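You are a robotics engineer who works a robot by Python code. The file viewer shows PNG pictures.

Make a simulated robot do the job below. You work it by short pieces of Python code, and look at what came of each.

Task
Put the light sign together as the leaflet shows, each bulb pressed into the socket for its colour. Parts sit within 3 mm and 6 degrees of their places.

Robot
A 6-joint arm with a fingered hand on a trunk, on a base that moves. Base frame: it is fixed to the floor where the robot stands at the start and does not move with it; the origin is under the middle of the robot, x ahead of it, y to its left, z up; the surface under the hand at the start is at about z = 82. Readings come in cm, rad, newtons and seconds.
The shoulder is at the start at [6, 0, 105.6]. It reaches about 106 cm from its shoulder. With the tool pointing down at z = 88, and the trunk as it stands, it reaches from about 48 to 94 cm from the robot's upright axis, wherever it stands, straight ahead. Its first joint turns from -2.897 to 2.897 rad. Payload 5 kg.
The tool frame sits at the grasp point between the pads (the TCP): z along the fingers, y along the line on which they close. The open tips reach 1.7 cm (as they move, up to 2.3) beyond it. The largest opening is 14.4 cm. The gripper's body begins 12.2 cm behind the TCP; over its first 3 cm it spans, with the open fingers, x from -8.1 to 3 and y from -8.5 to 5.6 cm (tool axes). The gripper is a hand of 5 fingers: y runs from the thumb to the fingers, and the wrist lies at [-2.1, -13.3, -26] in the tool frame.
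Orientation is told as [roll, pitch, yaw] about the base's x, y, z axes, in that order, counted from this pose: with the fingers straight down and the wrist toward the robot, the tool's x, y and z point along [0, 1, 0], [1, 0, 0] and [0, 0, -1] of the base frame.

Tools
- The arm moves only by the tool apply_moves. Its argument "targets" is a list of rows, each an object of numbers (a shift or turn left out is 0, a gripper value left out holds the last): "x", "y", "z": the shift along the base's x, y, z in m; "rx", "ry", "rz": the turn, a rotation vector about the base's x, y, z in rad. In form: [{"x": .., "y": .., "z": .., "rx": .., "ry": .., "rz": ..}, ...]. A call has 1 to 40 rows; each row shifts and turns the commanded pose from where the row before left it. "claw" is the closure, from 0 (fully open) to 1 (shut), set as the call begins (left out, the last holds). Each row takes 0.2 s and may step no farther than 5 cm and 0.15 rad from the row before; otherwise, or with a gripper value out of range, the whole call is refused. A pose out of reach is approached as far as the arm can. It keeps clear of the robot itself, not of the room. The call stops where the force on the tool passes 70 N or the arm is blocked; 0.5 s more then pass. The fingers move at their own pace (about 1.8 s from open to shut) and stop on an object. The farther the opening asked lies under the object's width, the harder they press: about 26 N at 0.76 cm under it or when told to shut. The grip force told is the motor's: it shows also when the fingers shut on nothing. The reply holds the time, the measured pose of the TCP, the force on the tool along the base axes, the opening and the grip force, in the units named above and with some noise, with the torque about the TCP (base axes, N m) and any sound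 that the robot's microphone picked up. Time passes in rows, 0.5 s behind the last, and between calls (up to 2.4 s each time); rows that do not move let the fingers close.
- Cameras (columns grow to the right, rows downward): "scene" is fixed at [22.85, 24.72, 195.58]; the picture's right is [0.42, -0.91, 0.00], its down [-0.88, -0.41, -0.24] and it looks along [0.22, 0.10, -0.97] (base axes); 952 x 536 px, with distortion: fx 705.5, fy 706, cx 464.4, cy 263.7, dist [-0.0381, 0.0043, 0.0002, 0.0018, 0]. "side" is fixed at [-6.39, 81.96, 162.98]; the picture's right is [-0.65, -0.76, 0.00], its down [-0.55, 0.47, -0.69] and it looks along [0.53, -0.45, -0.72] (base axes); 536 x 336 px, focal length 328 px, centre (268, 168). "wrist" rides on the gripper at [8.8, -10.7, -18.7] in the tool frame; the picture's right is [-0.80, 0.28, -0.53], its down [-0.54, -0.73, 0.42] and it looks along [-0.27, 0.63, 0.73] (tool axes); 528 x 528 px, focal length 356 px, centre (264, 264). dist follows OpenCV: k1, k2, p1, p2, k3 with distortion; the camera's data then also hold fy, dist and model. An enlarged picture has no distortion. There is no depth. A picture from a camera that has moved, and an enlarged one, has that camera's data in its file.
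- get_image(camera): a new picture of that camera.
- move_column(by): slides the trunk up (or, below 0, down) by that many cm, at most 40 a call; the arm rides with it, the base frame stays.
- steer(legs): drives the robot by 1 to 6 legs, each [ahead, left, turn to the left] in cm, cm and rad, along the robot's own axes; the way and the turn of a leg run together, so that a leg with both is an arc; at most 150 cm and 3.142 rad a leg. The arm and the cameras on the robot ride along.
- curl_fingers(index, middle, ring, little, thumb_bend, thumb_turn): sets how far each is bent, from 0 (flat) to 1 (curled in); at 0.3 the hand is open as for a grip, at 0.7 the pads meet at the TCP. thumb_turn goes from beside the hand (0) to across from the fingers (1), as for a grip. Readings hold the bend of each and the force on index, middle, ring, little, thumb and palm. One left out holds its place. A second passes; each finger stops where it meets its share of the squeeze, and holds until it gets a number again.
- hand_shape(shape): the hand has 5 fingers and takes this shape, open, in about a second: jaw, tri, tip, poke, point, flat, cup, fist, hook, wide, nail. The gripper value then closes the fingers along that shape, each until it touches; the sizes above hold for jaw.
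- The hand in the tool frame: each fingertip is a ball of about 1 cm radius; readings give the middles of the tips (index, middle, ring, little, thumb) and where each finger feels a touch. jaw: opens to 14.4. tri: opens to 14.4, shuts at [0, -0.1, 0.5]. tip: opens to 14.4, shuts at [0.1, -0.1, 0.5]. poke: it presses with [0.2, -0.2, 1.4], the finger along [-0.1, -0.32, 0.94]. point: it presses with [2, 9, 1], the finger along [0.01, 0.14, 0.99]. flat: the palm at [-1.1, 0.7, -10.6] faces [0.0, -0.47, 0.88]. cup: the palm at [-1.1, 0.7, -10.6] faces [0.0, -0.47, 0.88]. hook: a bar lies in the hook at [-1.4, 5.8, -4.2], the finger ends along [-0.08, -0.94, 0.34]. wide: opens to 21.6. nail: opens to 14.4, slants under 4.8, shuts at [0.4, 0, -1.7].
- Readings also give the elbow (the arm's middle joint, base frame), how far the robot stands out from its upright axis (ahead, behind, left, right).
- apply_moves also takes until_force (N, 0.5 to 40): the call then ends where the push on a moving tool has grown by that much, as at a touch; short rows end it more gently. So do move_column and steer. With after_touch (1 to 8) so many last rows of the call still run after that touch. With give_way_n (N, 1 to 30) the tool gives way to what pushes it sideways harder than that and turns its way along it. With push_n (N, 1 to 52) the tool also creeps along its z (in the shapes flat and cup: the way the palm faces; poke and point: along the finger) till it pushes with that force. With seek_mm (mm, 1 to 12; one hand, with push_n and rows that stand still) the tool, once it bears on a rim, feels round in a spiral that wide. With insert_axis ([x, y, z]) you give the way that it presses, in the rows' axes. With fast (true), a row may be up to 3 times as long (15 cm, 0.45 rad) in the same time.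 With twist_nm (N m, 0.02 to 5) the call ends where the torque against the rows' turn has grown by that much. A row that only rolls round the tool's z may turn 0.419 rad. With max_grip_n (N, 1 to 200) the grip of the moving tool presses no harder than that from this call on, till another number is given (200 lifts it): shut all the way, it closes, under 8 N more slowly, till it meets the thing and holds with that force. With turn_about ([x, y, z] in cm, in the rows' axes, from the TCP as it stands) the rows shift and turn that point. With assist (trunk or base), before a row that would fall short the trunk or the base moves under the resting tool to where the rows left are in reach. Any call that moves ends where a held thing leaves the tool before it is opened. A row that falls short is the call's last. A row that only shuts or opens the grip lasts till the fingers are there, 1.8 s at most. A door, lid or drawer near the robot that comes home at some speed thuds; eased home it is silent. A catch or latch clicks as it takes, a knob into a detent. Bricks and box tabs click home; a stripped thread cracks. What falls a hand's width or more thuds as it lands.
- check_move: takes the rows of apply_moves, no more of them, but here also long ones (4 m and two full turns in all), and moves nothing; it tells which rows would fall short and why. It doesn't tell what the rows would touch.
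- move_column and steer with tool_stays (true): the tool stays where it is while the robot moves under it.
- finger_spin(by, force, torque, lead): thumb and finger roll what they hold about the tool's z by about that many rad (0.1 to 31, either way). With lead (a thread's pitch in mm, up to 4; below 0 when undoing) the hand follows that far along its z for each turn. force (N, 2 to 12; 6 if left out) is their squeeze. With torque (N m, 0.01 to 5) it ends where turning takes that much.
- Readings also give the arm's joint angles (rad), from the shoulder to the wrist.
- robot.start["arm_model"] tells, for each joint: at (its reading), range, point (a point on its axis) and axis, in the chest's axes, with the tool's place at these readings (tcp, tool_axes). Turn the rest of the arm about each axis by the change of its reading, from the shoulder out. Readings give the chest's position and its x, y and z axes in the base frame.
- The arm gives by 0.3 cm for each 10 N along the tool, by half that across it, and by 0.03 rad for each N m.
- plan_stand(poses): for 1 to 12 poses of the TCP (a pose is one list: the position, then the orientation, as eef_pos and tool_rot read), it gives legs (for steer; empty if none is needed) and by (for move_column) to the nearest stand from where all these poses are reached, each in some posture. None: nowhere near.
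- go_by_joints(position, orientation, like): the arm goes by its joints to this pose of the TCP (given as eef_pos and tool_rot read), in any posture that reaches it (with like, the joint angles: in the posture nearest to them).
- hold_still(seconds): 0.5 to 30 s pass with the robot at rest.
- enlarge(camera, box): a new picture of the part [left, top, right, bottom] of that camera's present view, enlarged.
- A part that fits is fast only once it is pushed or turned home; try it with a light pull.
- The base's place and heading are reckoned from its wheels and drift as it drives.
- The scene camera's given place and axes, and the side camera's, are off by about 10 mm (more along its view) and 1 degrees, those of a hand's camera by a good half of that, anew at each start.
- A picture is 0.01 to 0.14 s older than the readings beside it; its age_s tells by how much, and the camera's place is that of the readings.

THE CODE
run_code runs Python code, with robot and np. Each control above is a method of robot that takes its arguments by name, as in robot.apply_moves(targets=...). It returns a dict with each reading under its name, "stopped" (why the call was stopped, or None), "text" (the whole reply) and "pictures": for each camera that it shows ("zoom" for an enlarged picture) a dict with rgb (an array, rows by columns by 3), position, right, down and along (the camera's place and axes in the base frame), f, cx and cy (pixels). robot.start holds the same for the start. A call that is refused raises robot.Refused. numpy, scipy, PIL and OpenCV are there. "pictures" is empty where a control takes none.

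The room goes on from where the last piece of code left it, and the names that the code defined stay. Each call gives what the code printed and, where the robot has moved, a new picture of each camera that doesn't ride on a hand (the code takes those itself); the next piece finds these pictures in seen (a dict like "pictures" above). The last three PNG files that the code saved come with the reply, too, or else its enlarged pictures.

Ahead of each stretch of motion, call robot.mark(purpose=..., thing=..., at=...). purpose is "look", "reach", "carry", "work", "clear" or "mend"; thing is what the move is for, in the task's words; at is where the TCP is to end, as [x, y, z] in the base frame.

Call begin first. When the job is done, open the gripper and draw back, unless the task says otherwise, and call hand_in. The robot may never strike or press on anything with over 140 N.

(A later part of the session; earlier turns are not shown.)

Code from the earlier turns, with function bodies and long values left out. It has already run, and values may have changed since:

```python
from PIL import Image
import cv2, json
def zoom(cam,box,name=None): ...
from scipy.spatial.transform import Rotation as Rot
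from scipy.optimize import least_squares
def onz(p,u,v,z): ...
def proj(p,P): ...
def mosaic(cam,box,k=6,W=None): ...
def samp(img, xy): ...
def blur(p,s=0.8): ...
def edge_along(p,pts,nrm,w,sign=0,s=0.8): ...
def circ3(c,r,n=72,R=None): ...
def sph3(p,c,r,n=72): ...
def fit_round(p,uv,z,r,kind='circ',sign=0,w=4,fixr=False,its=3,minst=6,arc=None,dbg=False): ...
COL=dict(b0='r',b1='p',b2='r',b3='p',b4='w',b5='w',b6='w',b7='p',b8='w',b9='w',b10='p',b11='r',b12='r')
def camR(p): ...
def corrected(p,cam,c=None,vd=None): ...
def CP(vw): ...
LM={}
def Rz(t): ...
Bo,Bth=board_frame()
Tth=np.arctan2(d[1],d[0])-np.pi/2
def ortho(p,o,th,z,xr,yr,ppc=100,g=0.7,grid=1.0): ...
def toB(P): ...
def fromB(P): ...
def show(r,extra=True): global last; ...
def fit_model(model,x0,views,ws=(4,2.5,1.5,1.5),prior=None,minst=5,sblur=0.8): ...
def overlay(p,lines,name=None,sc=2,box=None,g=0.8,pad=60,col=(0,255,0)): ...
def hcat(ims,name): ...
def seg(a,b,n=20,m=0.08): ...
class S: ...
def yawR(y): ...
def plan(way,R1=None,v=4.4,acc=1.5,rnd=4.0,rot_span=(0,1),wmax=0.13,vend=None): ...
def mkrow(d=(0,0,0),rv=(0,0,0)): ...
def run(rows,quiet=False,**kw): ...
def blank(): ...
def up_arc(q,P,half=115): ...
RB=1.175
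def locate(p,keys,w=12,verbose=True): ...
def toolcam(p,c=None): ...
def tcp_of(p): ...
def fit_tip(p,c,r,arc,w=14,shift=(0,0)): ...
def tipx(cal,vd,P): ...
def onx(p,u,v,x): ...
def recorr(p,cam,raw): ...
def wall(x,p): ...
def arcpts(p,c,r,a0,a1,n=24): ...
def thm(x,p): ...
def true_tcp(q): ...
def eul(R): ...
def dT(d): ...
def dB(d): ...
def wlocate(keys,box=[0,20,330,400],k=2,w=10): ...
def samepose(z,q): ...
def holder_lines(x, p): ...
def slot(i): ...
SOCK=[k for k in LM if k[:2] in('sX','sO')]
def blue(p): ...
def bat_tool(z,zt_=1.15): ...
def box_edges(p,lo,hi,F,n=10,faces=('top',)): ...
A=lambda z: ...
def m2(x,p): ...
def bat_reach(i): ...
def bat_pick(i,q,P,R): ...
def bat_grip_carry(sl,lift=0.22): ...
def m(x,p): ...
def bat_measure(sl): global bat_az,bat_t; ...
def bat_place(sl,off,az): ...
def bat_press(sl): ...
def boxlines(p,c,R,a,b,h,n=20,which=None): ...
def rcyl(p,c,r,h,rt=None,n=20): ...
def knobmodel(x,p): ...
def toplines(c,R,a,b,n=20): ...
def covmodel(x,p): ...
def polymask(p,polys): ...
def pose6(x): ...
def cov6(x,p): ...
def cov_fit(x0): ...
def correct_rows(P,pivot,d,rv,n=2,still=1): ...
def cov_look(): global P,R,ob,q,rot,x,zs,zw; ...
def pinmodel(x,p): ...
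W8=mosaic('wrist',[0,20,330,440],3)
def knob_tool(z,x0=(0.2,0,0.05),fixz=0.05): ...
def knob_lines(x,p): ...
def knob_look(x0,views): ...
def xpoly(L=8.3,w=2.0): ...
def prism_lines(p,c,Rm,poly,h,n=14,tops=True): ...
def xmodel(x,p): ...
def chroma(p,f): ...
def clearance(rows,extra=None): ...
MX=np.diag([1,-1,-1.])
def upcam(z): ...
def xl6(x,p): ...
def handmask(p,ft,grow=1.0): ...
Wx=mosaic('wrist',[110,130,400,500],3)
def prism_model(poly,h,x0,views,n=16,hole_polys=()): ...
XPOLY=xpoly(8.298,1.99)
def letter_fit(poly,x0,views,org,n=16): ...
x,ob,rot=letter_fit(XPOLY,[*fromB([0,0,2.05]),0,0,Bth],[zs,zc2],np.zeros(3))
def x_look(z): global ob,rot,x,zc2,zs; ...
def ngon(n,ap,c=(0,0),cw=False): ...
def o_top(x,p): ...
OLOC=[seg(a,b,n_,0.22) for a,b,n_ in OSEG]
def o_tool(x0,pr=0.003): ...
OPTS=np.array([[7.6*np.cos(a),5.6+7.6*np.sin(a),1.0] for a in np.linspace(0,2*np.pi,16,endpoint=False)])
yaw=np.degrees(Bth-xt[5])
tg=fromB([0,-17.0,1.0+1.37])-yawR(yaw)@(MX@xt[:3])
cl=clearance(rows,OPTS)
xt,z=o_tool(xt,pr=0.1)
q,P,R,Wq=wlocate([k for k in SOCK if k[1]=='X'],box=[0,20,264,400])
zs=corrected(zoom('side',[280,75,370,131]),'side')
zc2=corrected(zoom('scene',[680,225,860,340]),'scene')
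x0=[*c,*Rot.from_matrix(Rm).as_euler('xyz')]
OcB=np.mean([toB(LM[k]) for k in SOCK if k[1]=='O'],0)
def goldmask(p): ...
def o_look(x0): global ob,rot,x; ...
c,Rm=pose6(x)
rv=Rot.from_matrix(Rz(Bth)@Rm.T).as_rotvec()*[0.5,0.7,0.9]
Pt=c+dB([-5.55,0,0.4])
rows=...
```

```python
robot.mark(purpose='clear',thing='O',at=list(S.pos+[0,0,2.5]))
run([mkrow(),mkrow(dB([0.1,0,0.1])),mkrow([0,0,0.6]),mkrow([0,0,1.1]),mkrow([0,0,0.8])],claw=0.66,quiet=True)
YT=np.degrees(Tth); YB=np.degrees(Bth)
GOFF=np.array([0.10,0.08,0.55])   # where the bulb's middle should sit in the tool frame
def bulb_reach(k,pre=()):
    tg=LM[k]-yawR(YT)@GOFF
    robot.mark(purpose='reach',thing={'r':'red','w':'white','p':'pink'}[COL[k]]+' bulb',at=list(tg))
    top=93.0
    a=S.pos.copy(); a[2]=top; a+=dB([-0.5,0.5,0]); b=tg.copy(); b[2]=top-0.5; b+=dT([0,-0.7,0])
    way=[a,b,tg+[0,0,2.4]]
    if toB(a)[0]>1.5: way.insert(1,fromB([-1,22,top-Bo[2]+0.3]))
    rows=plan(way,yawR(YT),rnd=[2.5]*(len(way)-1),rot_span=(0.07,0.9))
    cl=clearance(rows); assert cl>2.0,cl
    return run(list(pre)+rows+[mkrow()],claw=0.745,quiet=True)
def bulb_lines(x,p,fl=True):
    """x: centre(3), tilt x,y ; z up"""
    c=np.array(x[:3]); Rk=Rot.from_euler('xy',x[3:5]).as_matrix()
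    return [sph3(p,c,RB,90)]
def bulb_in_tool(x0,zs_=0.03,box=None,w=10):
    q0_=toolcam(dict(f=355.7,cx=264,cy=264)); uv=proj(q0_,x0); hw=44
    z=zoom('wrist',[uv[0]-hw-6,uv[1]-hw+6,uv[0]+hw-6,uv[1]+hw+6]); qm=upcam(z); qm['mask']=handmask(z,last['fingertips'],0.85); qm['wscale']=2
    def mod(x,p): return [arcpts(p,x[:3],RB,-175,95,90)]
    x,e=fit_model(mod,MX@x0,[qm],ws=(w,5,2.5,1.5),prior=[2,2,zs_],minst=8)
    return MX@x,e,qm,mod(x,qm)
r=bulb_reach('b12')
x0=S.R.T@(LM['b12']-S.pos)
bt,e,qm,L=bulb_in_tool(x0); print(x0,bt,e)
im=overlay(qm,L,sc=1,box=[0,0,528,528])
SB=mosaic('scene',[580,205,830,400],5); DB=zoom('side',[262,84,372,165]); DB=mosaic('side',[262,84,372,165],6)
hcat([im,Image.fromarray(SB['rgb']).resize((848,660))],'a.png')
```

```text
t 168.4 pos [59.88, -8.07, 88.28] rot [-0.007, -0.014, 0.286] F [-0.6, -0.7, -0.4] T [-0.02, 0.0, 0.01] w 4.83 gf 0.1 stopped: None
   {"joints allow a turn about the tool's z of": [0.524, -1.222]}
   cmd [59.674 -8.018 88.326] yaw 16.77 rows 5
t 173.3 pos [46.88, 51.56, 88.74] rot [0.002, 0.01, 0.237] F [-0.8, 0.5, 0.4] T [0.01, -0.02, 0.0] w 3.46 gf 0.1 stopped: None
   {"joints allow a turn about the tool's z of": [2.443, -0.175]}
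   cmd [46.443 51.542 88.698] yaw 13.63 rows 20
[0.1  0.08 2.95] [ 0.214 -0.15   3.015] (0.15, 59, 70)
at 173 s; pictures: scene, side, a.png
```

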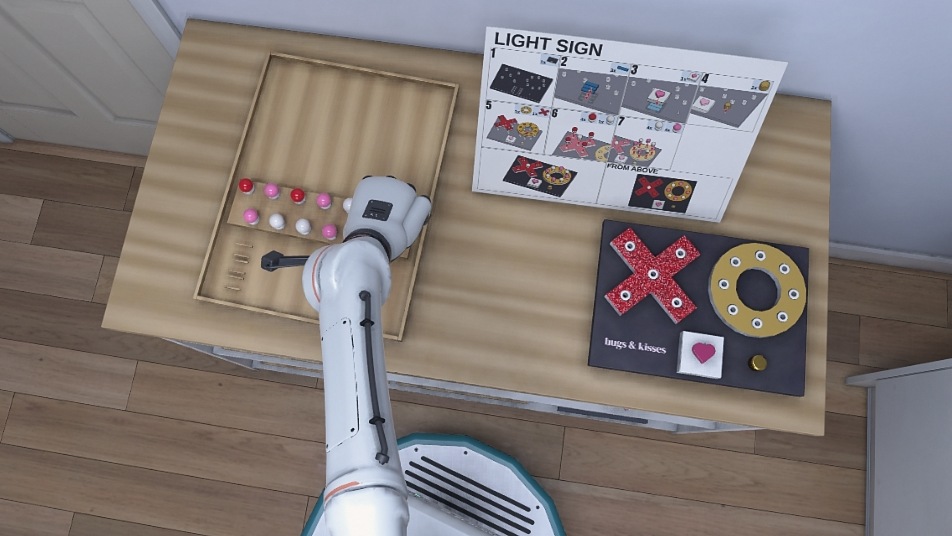

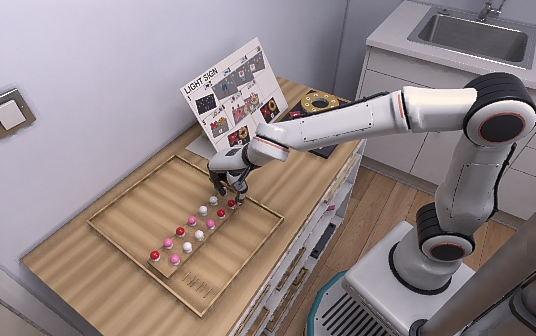

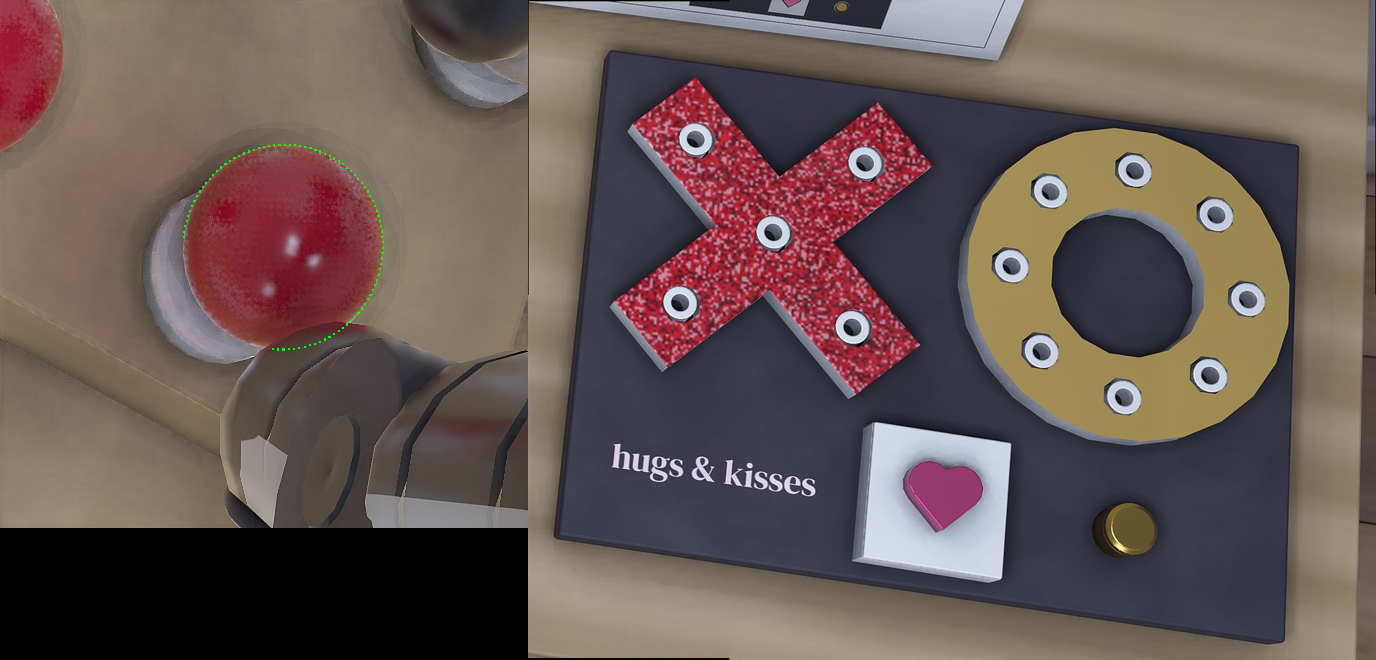

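```python
sb=corrected(SB,'scene')
def board_shift(sb,keys):
    d=[]
    for k in keys:
        a=fit_round(sb,proj(sb,LM[k]),LM[k][2],0.427,sign=1,w=3)
        if a and a[3]>45: d.append(onz(sb,*a[0],LM[k][2])-LM[k])
    return np.array(d)
d=board_shift(sb,SOCK); print('socket shift',d.mean(0),np.abs(d).max(0))
XW,e=fit_model(lambda x,p:prism_lines(p,np.array([x[0],x[1],Bo[2]]),Rz(x[2]),XPOLY,1.37,n=20),[Bo[0],Bo[1],Bth],[sb],ws=(4,2,1.5),minst=15); print('X',toB([XW[0],XW[1],Bo[2]]),np.degrees(XW[2]-Bth),e)
OW,e=fit_model(lambda x,p:[np.array([x[0],x[1],Bo[2]-0.005])+l@Rz(x[2]).T for l in OLOC[:40]],[*fromB(OcB)[:2],Bth],[sb],ws=(4,2,1.5),minst=15); print('O',toB([OW[0],OW[1],Bo[2]])-OcB,np.degrees(OW[2]-Bth),e)
def bedges(x,p): return [seg(fromB([x[0],8,-1.40]),fromB([x[0],-9,-1.40]),40),seg(fromB([8,x[1],-1.40]),fromB([-15,x[1],-1.40]),40)]
hcat([ortho(sb,Bo,Bth,Bo[2]-1.38,(5,10),(5,10),100,0.6),ortho(CP('W0'),Bo,Bth,Bo[2]-1.38,(5,10),(5,10),100,0.6),ortho(corrected(Wx,'wrist'),Bo,Bth,Bo[2]-1.38,(5,10),(5,10),100,0.6)],'a.png')
# collar
q8,_,_=locate(W8,['b0','b1','b2','b7','b8'],verbose=False); q3=CP('W3')
def collar(x,p):
    out=[]
    for k in p['bk']:
        v=p['position']-LM[k]; a0=np.arctan2(v[1],v[0]); a=a0+np.linspace(-1.4,1.4,30)
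        out.append(LM[k]+[0,0,x[1]]+x[0]*np.stack([np.cos(a),np.sin(a),0*a],1))
    return out
q8['bk']=['b0','b1','b7','b8']; q3['bk']=['b1','b3','b4','b7','b8','b9','b10']; st=CP('S_tray'); st['bk']=list(COL)
FL,e=fit_model(collar,[1.05,-1.8],[q8,q3,st],ws=(4,2,1.5),minst=8); print('collar',FL,e)
q8['bk']=['b7','b8']; overlay(q8,collar(FL,q8),'b.png',sc=600,pad=110)
```

```text
socket shift [-0.001 -0.    -0.   ] [0.003 0.002 0.   ]
X [-0.028 -0.063  0.   ] 0.00364807789873405 (0.27, 158, 213)
O [0.021 0.078 0.001] -0.09641847571189643 (0.06, 200, 200)
collar [ 0.932 -1.809] (0.74, 249, 527)
at 173 s; pictures: a.png, b.png
```

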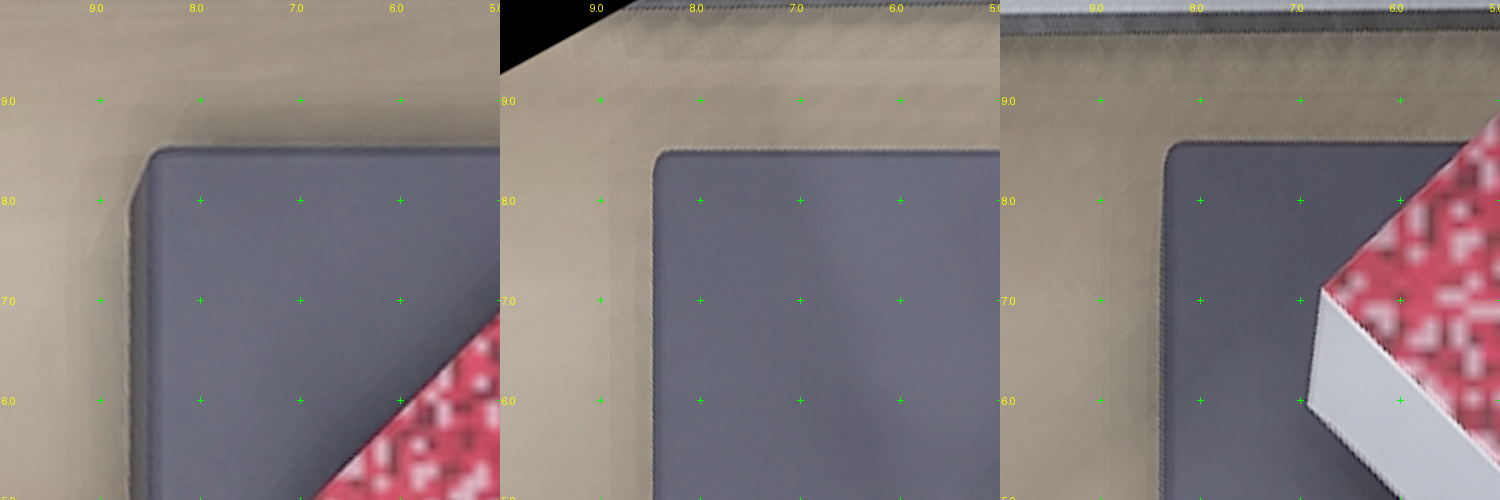

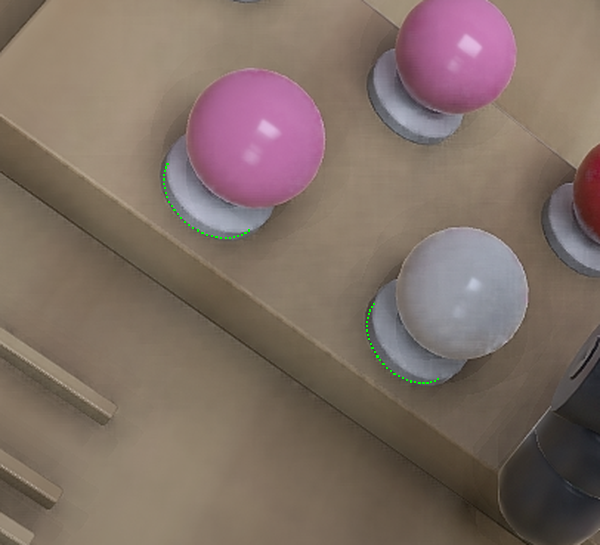

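```python
def collar2(x,p):
    out=[]
    for k in p['bk']:
        v=p['position']-LM[k]; a0=np.arctan2(v[1],v[0]); a=a0+np.linspace(-1.3,1.3,30); e_=np.stack([np.cos(a),np.sin(a),0*a],1)
        out+=[LM[k]+[0,0,x[1]]+x[0]*e_,LM[k]+[0,0,x[2]]+x[0]*e_]
    return out
q8['bk']=['b0','b1','b7','b8']; st['bk']=[]
FL,e=fit_model(collar2,[1.08,-1.55,-1.82],[q8,q3],ws=(2.5,2,1.5),minst=6); print('collar',FL,e)
q8['bk']=['b7','b8']; im0=overlay(q8,collar2(FL,q8),sc=500,pad=60)
def bulb_pick(k,bt,grip=14):
    d=S.R@(bt-GOFF)
    r=run([mkrow([d[0]*0.7,d[1]*0.7,d[2]*0.2]),mkrow([d[0]*0.3,d[1]*0.3,d[2]*0.36]),mkrow([0,0,d[2]*0.3]),mkrow([0,0,d[2]*0.14])],quiet=True)
    r=run([mkrow()],claw=1.0,max_grip_n=grip)
    if r['finger_force']<grip*0.6: r=run([mkrow()]*2)
    assert 1.6<r['grip_width']<2.7
    return r
r=bulb_pick('b12',bt)
bt1,e,qm1,L1=bulb_in_tool(GOFF,0.1); print('gripped',bt1,e)
robot.mark(purpose='carry',thing='red bulb',at=list(LM['sXtl']+[0,0,2.35]))
r=run([mkrow([0,0,0.35]),mkrow([0,0,0.9]),mkrow([0,0,1.3]),mkrow([0,0,0.9])])
bt2,e,qm2,L2=bulb_in_tool(GOFF,0.1); print('lifted',bt2,e)
hcat([im0,overlay(qm1,L1,sc=1,box=[0,0,528,528]),overlay(qm2,L2,sc=1,box=[0,0,528,528])],'a.png')
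zs=corrected(zoom('side',[190,170,280,226]),'side'); P,R=tcp_of(zoom('wrist',[0,0,528,528]))
overlay(zs,[sph3(zs,P+R@bt2,RB)],'b.png',sc=600,pad=70)
```

```text
collar [ 1.047 -1.683 -1.683] (0.29, 396, 495)
t 174.4 pos [46.58, 51.74, 86.22] rot [0.0, 0.01, 0.237] F [-0.1, -0.3, 0.3] T [0.0, 0.0, -0.03] w 3.46 gf 0.1 stopped: None
   {"joints allow a turn about the tool's z of": [3.491, -0.175]}
   cmd [46.192 51.598 86.233] yaw 13.63 rows 4
t 175.9 pos [46.57, 51.73, 86.23] rot [0.002, 0.01, 0.237] F [0.2, -0.9, 0.4] T [0.0, -0.03, -0.05] w 1.8 gf 14.4 stopped: None
  tips [0.22, 1.86, 0.64] [0.0, -2.09, 0.36] mid [-1.25, -0.57, -7.51] ff [12.7, 0.0, 0.0, 0.1, 12.4, 0.0] q [-0.642, 0.049, 0.0, 2.051, -0.658, 0.578, 0.644]
   {'mean force': [0.25, 0.22, 0.37], 'touch': [[0.11, 1.25, 0.47], None, None, None, [-0.06, -1.28, 0.6]], "joints allow a turn about the tool's z of": [3.491, -0.175]}
   cmd [46.192 51.598 86.233] yaw 13.63 rows 1
gripped [ 0.035 -0.068  0.451] (0.09, 34, 38)
t 177.1 pos [46.51, 51.56, 89.63] rot [0.002, 0.008, 0.236] F [0.1, -0.9, 0.8] T [-0.01, 0.0, 0.02] w 1.8 gf 14.2 stopped: None
  tips [0.22, 1.86, 0.64] [0.0, -2.09, 0.36] mid [-1.21, -0.32, -8.41] ff [12.5, 0.0, 0.1, 0.0, 12.2, 0.0] q [-0.642, 0.01, 0.0, 2.005, -0.618, 0.663, 0.546]
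   {'touch': [[0.05, 1.15, 0.49], None, None, None, [-0.01, -1.27, 0.59]], "joints allow a turn about the tool's z of": [2.443, -0.175]}
   cmd [46.192 51.598 89.683] yaw 13.63 rows 4
lifted [-0.032  0.022  0.617] (0.13, 34, 39)
at 177 s; pictures: scene, side, a.png, b.png
```

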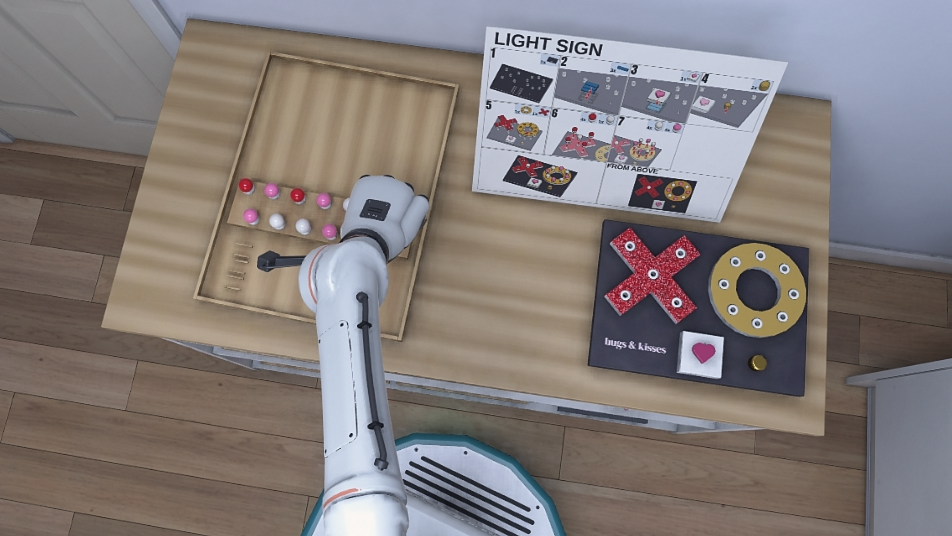

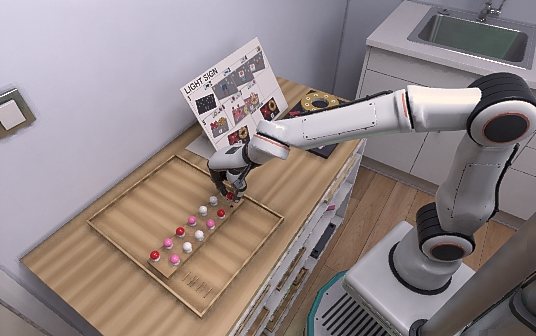

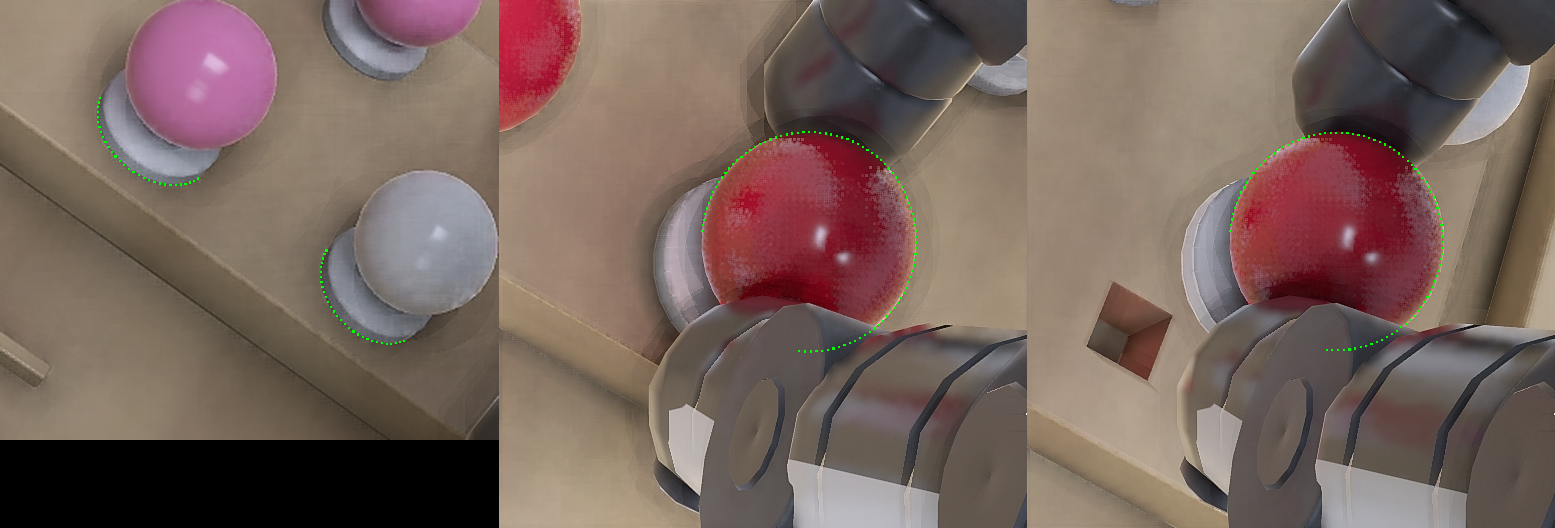

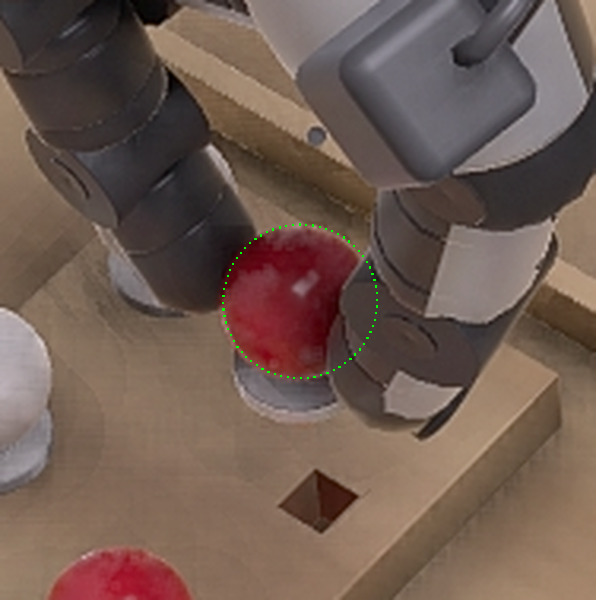

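```python
PLACED={}
ZC=1.683
def ref_lines(excl=None):
    L=prism_lines(None,np.array([XW[0],XW[1],Bo[2]]),Rz(XW[2]),XPOLY,1.37,n=10)
    L+=[np.array([OW[0],OW[1],Bo[2]-0.005])+l@Rz(OW[2]).T for l in OLOC[:40]]
    L+=[seg(fromB([8.5,8,-1.38]),fromB([8.5,-25,-1.38]),50),seg(fromB([8,8.46,-1.38]),fromB([-15,8.46,-1.38]),40)]
    for k in SOCK:
        if k not in PLACED: L+=[circ3(LM[k],0.427,30)]
    return L
def locate_edges(box=[0,60,330,440],held=True):
    p=mosaic('wrist',box,2); base=corrected(p,'wrist'); R_=camR(base); L=ref_lines()
    m_=handmask(p,last['fingertips']); 
    if held:
        qt=toolcam(p)
        for zz in (0.5,2.0): cv2.circle(m_,tuple(np.int32(proj(qt,[0,0,zz]))),int(1.45*p['f']/23),0,-1)
    mb=np.ones_like(m_)
    for k,c in PLACED.items():
        for cc,rr in((c,1.4),(c-[0,0,1.6],1.35)):
            cv2.circle(mb,tuple(np.int32(proj(base,cc))),int(rr*p['f']/((cc-base['position'])@base['along'])*1.1),0,-1)
    def cam(x):
        Rr=Rot.from_rotvec(x[3:]).as_matrix()@R_; q=dict(base); q.update(position=base['position']+x[:3],right=Rr[:,0],down=Rr[:,1],along=Rr[:,2]); return q
    blur(base); x=np.zeros(6); h,wd=p['rgb'].shape[:2]
    for w in (8,4,2,1.5):
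        q=cam(x); PTS=[];E=[];N=[]
        items=[(l,True) for l in L]+[(arcpts(q,c,RB,up_arc(q,c)[0]+15,up_arc(q,c)[1]-15,30),False) for c in PLACED.values()]
        for l,useb in items:
            if ((l-q['position'])@q['along']).min()<3: continue
            uv=proj(q,l); ins=(uv[:,0]>5)&(uv[:,1]>5)&(uv[:,0]<wd-5)&(uv[:,1]<h-5)
            if not ins.any(): continue
            tg=np.gradient(uv,axis=0); n=np.stack([tg[:,1],-tg[:,0]],1); n/=np.linalg.norm(n,axis=1)[:,None]
            off,st=edge_along(q,uv,n,w); ok=ins&(st>14)&(np.abs(off)<w)&(samp((m_*mb if useb else m_).astype(np.float32),uv)>0.5)
            PTS.append(l[ok]);E.append((uv+off[:,None]*n)[ok]);N.append(n[ok])
        PTS,E,N=map(np.concatenate,(PTS,E,N))
        f=lambda x:np.r_[((proj(cam(x),PTS)-E)*N).sum(1),x[:3]/0.12*0.5,x[3:]/0.002*0.5]
        s=least_squares(f,x,loss='cauchy',f_scale=0.5,x_scale='jac'); x=s.x
    q=cam(x); P,R=true_tcp(q); r=np.abs(s.fun[:-6])
    print('located: med %.2f inl %d/%d'%(np.median(r),(r<0.8).sum(),len(r)),'corr',x*[1,1,1,1e3,1e3,1e3],'tcpB',toB(P),'rot',np.degrees(eul(R)))
    return q,P,R,PTS
def bulb_model(x,p):
    c=np.array(x[:3]); Rk=Rot.from_euler('xy',x[3:5]).as_matrix(); v=Rk.T@(p['position']-c); a0=np.arctan2(v[1],v[0])
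    a=a0+np.linspace(-1.45,1.45,40); col=c+(np.stack([1.047*np.cos(a),1.047*np.sin(a),0*a-ZC],1))@Rk.T
    u=p['ua']; return [arcpts(p,c,RB,u-128,u+128,70),col]
def set_ua(p,c): a=up_arc(p,c); p['ua']=(a[0]+a[1])/2; return p
def bulb_measure(k,held=True,t0=None,use_side=True):
    q,P,R,PTS=locate_edges(held=held)
    ft=np.array(last['fingertips']); t0=np.array([ft[[0,4],0].mean()-0.05,ft[[0,4],1].mean()+0.06,0.52]) if t0 is None else t0
    zw=samepose(zoom('wrist',[214,305,302,393]),q); zw['mask']=handmask(zw,ft,0.8); zw['wscale']=2
    c=P+R@t0; set_ua(zw,c)
    views=[zw]
    s0=corrected(robot.start['pictures']['side'],'side'); uv=proj(s0,c); zs=corrected(zoom('side',[uv[0]-45,uv[1]-28,uv[0]+45,uv[1]+28]),'side'); set_ua(zs,c)
    m_=np.ones(zs['rgb'].shape[:2],np.uint8)
    for tp,dv,rr in((ft[0],[0,1.6,-1.7],1.1),(ft[4],[0,-1.6,-2.8],1.25)):
        a=np.int32(proj(zs,P+R@tp)); b=np.int32(proj(zs,P+R@(tp+dv))); rp=int(rr*zs['f']/np.linalg.norm(c-zs['position'])); cv2.line(m_,tuple(a),tuple(b),0,2*rp)
    zs['mask']=m_
    if use_side: views.append(zs)
    def mod(x,p): return bulb_model(np.r_[P+R@x[:3],x[3:5]],p)
    x,e=fit_model(mod,[*t0,0,0],views,ws=(6,3,2,1.5),prior=[1,0.12,0.12,0.03,0.03],minst=8)
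    c=P+R@x[:3]; Rk=Rot.from_euler('xy',x[3:5]).as_matrix(); tip=c-Rk[:,2]*2.7
    o=toB(tip)-toB(LM[k]); tl=Rz(-Bth)@Rk[:,2]
    print('bulb tool',x[:3],'guess',t0,'centre-socket',toB(c)-toB(LM[k]),'tip',o,'lean B deg',np.degrees(tl[:2]),e)
    ims=[overlay(z,mod(x,z)+[circ3(LM[k],0.427,30)],sc=450,pad=25,g=0.8) for z in (zw,zs)]
    return dict(P=P,R=R,c=c,Rk=Rk,t=x[:3],ims=ims,q=q,PTS=PTS,e=e)
def bulb_carry(k,yawoff=0,lift=True,bt=(0.02,-0.03,0.52)):
    yaw=YB+yawoff; tg=LM[k]+[0,0,3.55]-yawR(yaw)@np.array(bt); top=93.3
    a=S.pos.copy(); a[2]=top-0.3; b=tg.copy(); b[2]=top+0.5; b+=dB([-0.3,0.8,0])
    way=[a,b,tg]
    if toB(b)[0]>1.5: way.insert(1,fromB([-1,22,top-Bo[2]+0.3]))
    rows=plan(way,yawR(yaw),rnd=[2.5]*(len(way)-1),rot_span=(0.08,0.9))
    if lift: rows=[mkrow([0,0,0.25])]+rows; rows[-3]['z']-=0.0025
    cl=clearance(rows); assert cl>1.5,cl
    r=run(rows+[mkrow()]); assert 1.5<r['grip_width']<2.7 and r['finger_force']>5
    return r
r=bulb_carry('sXtl',lift=False)
M=bulb_measure('sXtl')
hcat(M['ims']+[overlay(M['q'],[M['PTS']],sc=0.7,box=[0,0,660,760])],'a.png')
```

```text
t 180.9 pos [63.21, 15.17, 89.51] rot [-0.005, 0.001, 0.285] F [-0.9, -0.4, -1.1] T [0.03, 0.01, 0.0] w 1.8 gf 13.8 stopped: None
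  tips [0.18, 1.82, 0.61] [0.11, -2.13, 0.43] mid [-1.21, -0.32, -8.41] ff [12.0, 0.1, 0.1, 0.0, 11.9, 0.1] q [0.215, 0.262, 0.0, 1.703, 0.293, 0.756, -1.009]
   {'touch': [[0.08, 1.27, 0.5], None, None, None, [0.12, -1.33, 0.6]], "joints allow a turn about the tool's z of": [0.349, -1.571]}
   cmd [62.817 15.013 89.523] yaw 16.61 rows 15
located: med 0.11 inl 38/45 corr [-0.081  0.062 -0.039  0.036  0.482  0.805] tcpB [4.397 4.114 4.107] rot [-0.209  0.186 16.312]
bulb tool [ 0.063 -0.053  0.48 ] guess [ 0.095 -0.095  0.52 ] centre-socket [0.239 0.073 3.625] tip [0.404 0.094 0.93 ] lean B deg [-3.501 -0.449] (0.18, 115, 120)
at 181 s; pictures: scene, side, a.png
```

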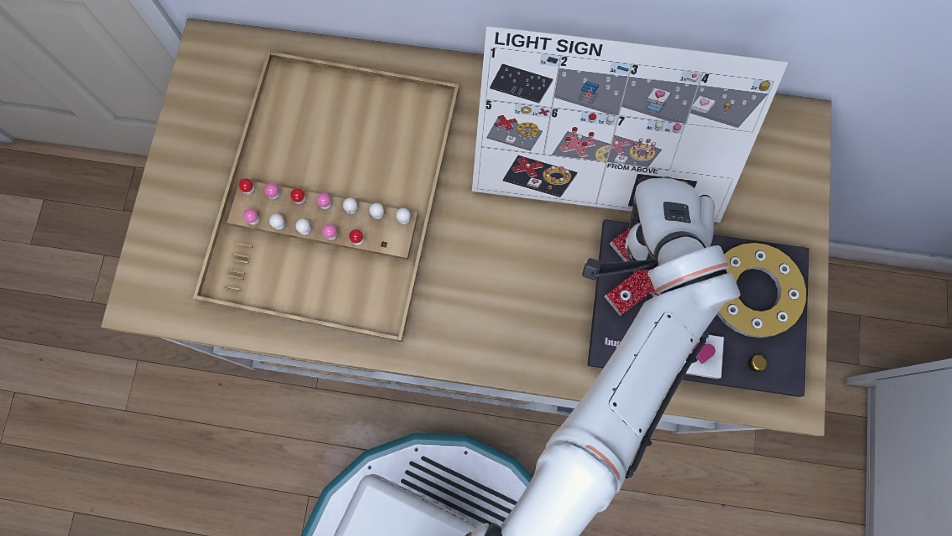

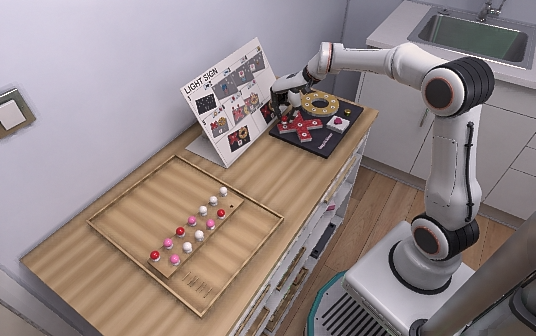

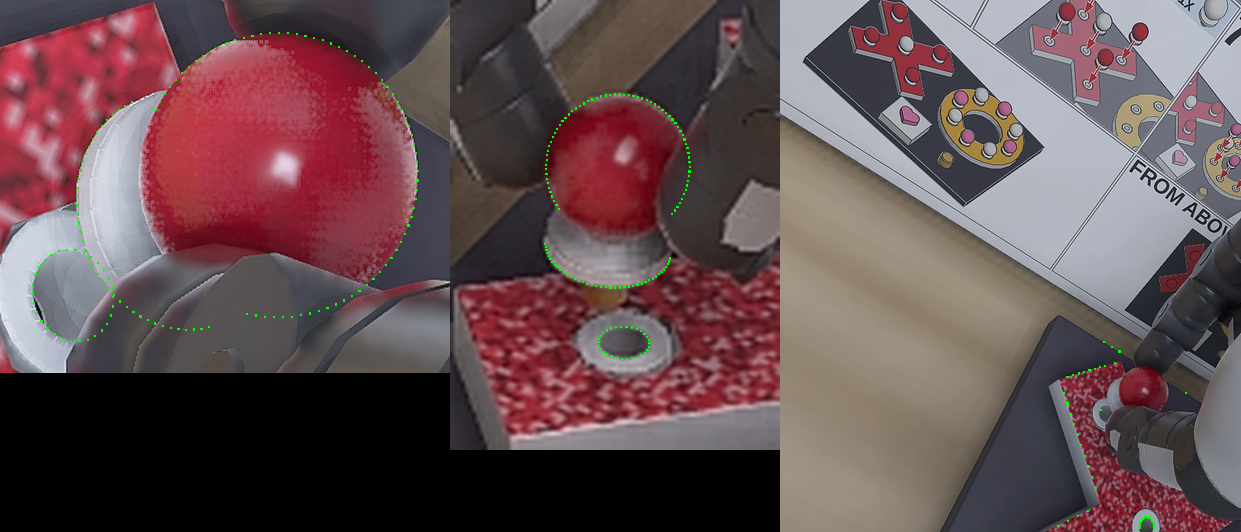

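```python
def bulb_align(k,M,h=3.08,still=1):
    z=M['Rk'][:,2]; rv=np.cross(z,[0,0,1.]); S.pos=M['P'].copy()
    d=LM[k]+[0,0,h]-M['c']
    return correct_rows(M['P'],M['c'],d,rv,n=2,still=still)
run(bulb_align('sXtl',M),quiet=True)
M=bulb_measure('sXtl',t0=M['t'])
zs=corrected(zoom('side',[262,100,322,138]),'side')
hcat(M['ims']+[overlay(zs,[sph3(zs,M['c'],RB)]+[circ3(M['c']-M['Rk'][:,2]*zz,0.3,16) for zz in (2.9,)],sc=450,pad=25)],'a.png')
```

```text
t 181.9 pos [62.99, 15.13, 88.94] rot [-0.011, 0.066, 0.286] F [0.7, -0.2, -0.1] T [0.0, 0.02, 0.0] w 1.76 gf 14.2 stopped: None
   {'touch': [[0.01, 1.19, 0.53], None, None, None, [0.18, -1.22, 0.6]], "joints allow a turn about the tool's z of": [2.618, -1.571]}
   cmd [62.88  14.993 89.009] yaw 16.60 rows 3
located: med 0.08 inl 47/53 corr [-0.241  0.038  0.063  0.245  0.158  0.777] tcpB [4.102 4.015 3.569] rot [-0.66   3.779 16.259]
bulb tool [ 0.104 -0.029  0.499] guess [ 0.063 -0.053  0.48 ] centre-socket [-0.063  0.011  3.07 ] tip [-0.075  0.007  0.37 ] lean B deg [0.26  0.102] (0.15, 110, 116)
at 182 s; pictures: scene, side, a.png
```

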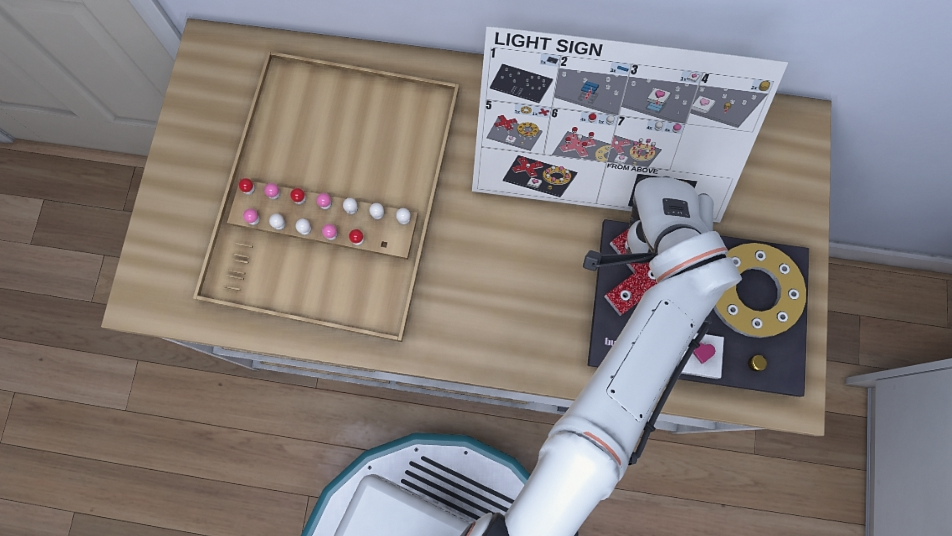

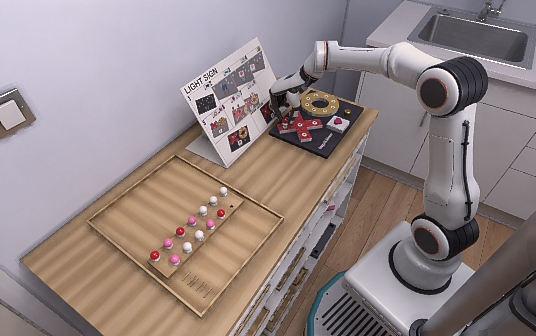

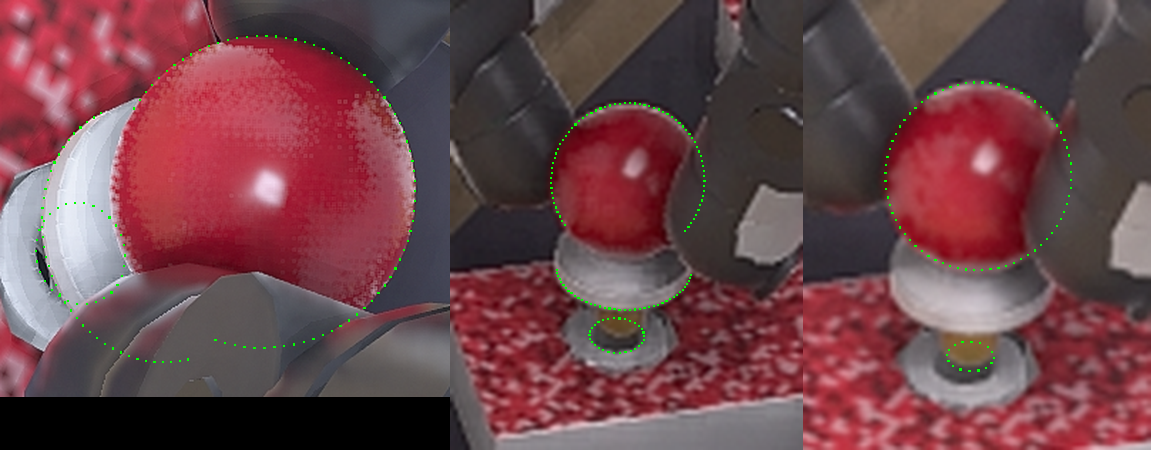

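```python
def bulb_insert(k,M,extra=0.4,fmax=13):
    robot.mark(purpose='work',thing=CUR+' bulb',at=list(M['P']-[0,0,(M['c']-LM[k])[2]-ZC]))
    S.pos=M['P'].copy(); tip=M['c']-M['Rk'][:,2]*2.0; d=LM[k]-tip; dz=(M['c']-LM[k])[2]-ZC+extra
    n=int(np.ceil((dz-0.1)/0.16))
    rows=[mkrow([d[0],d[1],-0.1])]+[mkrow([0,0,-(dz-0.1)/n])]*n
    return run(rows,until_force=fmax)
CUR='red'
r=bulb_insert('sXtl',M)
M=bulb_measure('sXtl',t0=M['t']-[0,0,0.08]); hcat(M['ims'],'a.png')
```

```text
t 184.6 pos [63.18, 14.95, 87.54] rot [-0.011, 0.064, 0.286] F [-1.8, -0.1, 6.3] T [0.03, 0.08, -0.03] w 1.77 gf 13.9 stopped: None
  tips [0.24, 1.76, 0.64] [0.29, -2.07, 0.35] mid [-1.21, -0.32, -8.41] ff [11.9, 0.1, 0.0, 0.1, 15.4, 0.0] q [0.201, 0.305, 0.0, 1.674, 0.206, 0.782, -0.949]
   {'touch': [[0.12, 1.13, 0.47], None, None, None, [0.17, -1.35, 0.67]], "joints allow a turn about the tool's z of": [2.618, -1.571], 'heard': 'snap'}
   cmd [62.878 14.952 87.233] yaw 16.60 rows 12
located: med 0.15 inl 29/34 corr [-0.224  0.051  0.09   0.056 -0.015  2.345] tcpB [4.152 3.987 2.206] rot [-0.65   3.71  16.232]
bulb tool [ 0.134 -0.064  0.417] guess [ 0.104 -0.029  0.419] centre-socket [-0.043  0.015  1.792] tip [-0.023  0.025 -0.908] lean B deg [-0.424 -0.204] (0.13, 105, 106)
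at 185 s; pictures: scene, side, a.png
```

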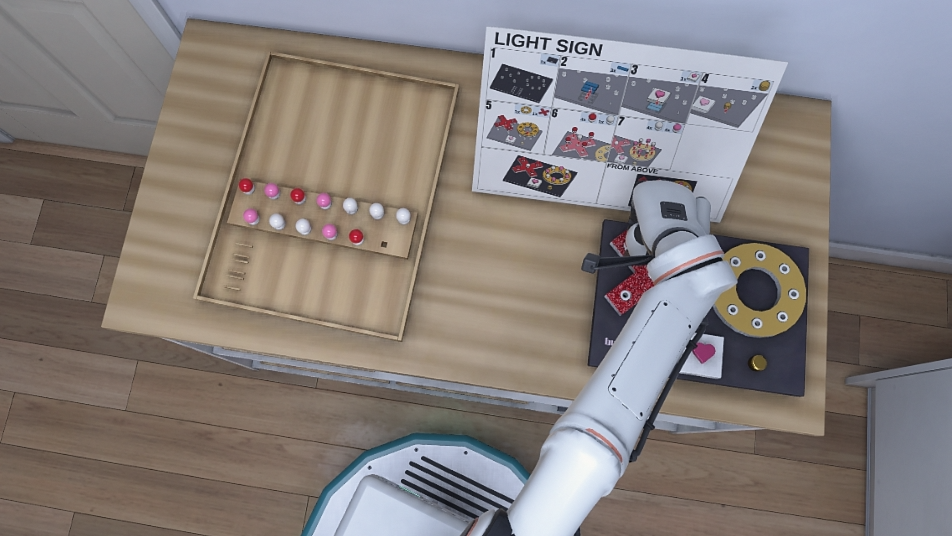

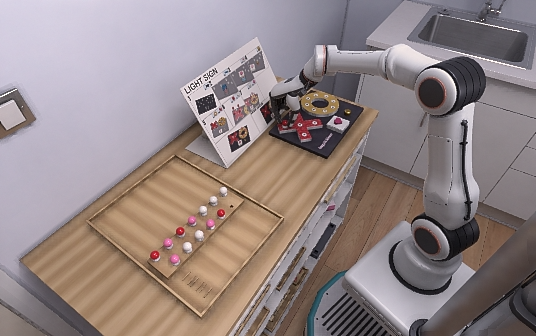

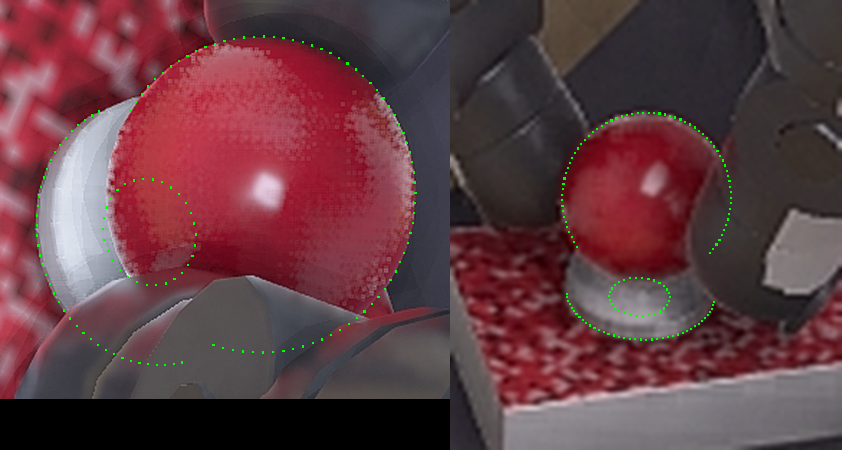

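```python
GOFF=np.array([0.08,-0.05,0.55]); NAME={'r':'red','w':'white','p':'pink'}
def check_placed(keys,name=None):
    sb=corrected(mosaic('scene',[590,215,820,345],4.3),'scene'); sd=corrected(zoom('side',[268,84,358,140]),'side'); ims=[]; out={}
    for k in keys:
        c=LM[k]+[0,0,ZC]; set_ua(sb,c); set_ua(sd,c)
        x,e=fit_model(bulb_model,[*c,0,0],[sb,sd],ws=(3,2,1.5),prior=[1,1,1,0.05,0.05],minst=10)
        out[k]=x; print('placed',k,toB(x[:3])-toB(LM[k]),'lean',np.degrees(x[3:5]),e)
    if name: hcat([Image.fromarray(sb['rgb']),Image.fromarray(sd['rgb'])],name)
    return out
def fetch(bk,sk,yawoff=0,prev=None):
    global CUR,M
    if prev: PLACED[prev]=LM[prev]+[0,0,ZC]; robot.mark(purpose='clear',thing=CUR+' bulb',at=list(S.pos+[0,0,3]))
    CUR=NAME[COL[bk]]
    r=bulb_reach(bk,pre=[mkrow([0,0,0.0]),mkrow([0,0,0.0])] if prev else [])
    bt,e,qm,L=bulb_in_tool(S.R.T@(LM[bk]-S.pos)); print('bulb in tool',bt,e)
    im=overlay(qm,L,sc=0.6,box=[0,0,528,528])
    if not(e[1]>=25 and np.abs(bt[:2]-GOFF[:2]).max()<0.6): im.save('a.png'); raise RuntimeError('bulb not found')
    bulb_pick(bk,bt)
    robot.mark(purpose='carry',thing=CUR+' bulb',at=list(LM[sk]+[0,0,2.2]))
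    bulb_carry(sk,yawoff)
    M=bulb_measure(sk)
    hcat([im]+M['ims'],'a.png')
fetch('b11','sXbl',prev='sXtl')
```

```text
Traceback (most recent call last):
  File "code86", line 24, in <module>
    fetch('b11','sXbl',prev='sXtl')
    ~~~~~^^^^^^^^^^^^^^^^^^^^^^^^^^
  File "code86", line 15, in fetch
    r=bulb_reach(bk,pre=[mkrow([0,0,0.0]),mkrow([0,0,0.0])] if prev else [])
  File "code80", line 14, in bulb_reach
    cl=clearance(rows); assert cl>2.0,cl
                               ^^^^^^
AssertionError: 1.045232867112397
at 185 s; pictures: none, as the robot has not moved
```

```python
HANDP=np.array([[x_,y_,z_] for x_ in(3.4,-2,-8.2) for y_,z_ in[(4.3,1.7),(6,-1.1),(7.2,-4),(7,-11),(0,-15),(-8,0)]])
fetch('b11','sXbl',prev='sXtl')
```

```text
t 190.7 pos [45.74, 55.78, 88.59] rot [0.001, 0.007, 0.24] F [-0.8, 0.4, -0.1] T [0.02, 0.01, -0.03] w 3.6 gf 0.1 stopped: None
   {"joints allow a turn about the tool's z of": [2.269, -0.175]}
   cmd [45.511 55.963 88.699] yaw 13.63 rows 18
bulb in tool [ 0.198 -0.151  2.918] (0.26, 58, 72)
t 191.8 pos [45.61, 56.06, 86.31] rot [0.001, 0.007, 0.242] F [0.1, 0.5, -0.4] T [-0.02, 0.03, 0.0] w 3.6 gf 0.1 stopped: None
   {"joints allow a turn about the tool's z of": [2.443, -0.175]}
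   cmd [45.385 56.053 86.331] yaw 13.63 rows 4
t 193.3 pos [45.61, 56.06, 86.34] rot [0.001, 0.007, 0.24] F [0.8, 0.4, 0.5] T [0.03, -0.03, 0.0] w 1.73 gf 13.9 stopped: None
  tips [0.07, 1.81, 0.64] [0.01, -2.1, 0.33] mid [-1.18, -0.46, -7.62] ff [13.0, 0.1, 0.1, 0.1, 12.2, 0.0] q [-0.731, 0.099, 0.0, 1.988, -0.733, 0.632, 0.745]
   {'mean force': [0.15, 0.05, 0.14], 'touch': [[0.02, 1.05, 0.67], None, None, None, [-0.05, -1.3, 0.59]], "joints allow a turn about the tool's z of": [2.443, -0.175]}
   cmd [45.385 56.053 86.331] yaw 13.63 rows 1
t 197.6 pos [55.14, 12.63, 89.5] rot [0.001, 0.007, 0.29] F [0.1, 0.8, -0.7] T [-0.02, 0.01, -0.01] w 1.72 gf 13.9 stopped: None
  tips [0.07, 1.81, 0.64] [0.01, -2.1, 0.33] mid [-1.25, -0.31, -8.23] ff [12.2, 0.1, 0.1, 0.1, 12.0, 0.1] q [0.305, 0.077, 0.0, 1.932, 0.374, 0.77, -1.168]
   {'touch': [[0.05, 1.16, 0.7], None, None, None, [-0.06, -1.27, 0.63]], "joints allow a turn about the tool's z of": [0.175, -1.571]}
   cmd [54.956 12.667 89.52 ] yaw 16.61 rows 17
located: med 0.15 inl 73/77 corr [-0.17   0.045  0.132  2.343 -2.188 -0.775] tcpB [-3.989  4.076  4.171] rot [-0.066  0.318 16.491]
bulb tool [-0.016 -0.089  0.638] guess [-0.01  -0.085  0.52 ] centre-socket [ 0.018 -0.042  3.535] tip [-0.025 -0.027  0.835] lean B deg [ 0.9   -0.312] (0.17, 93, 115)
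at 198 s; pictures: scene, side, a.png
```

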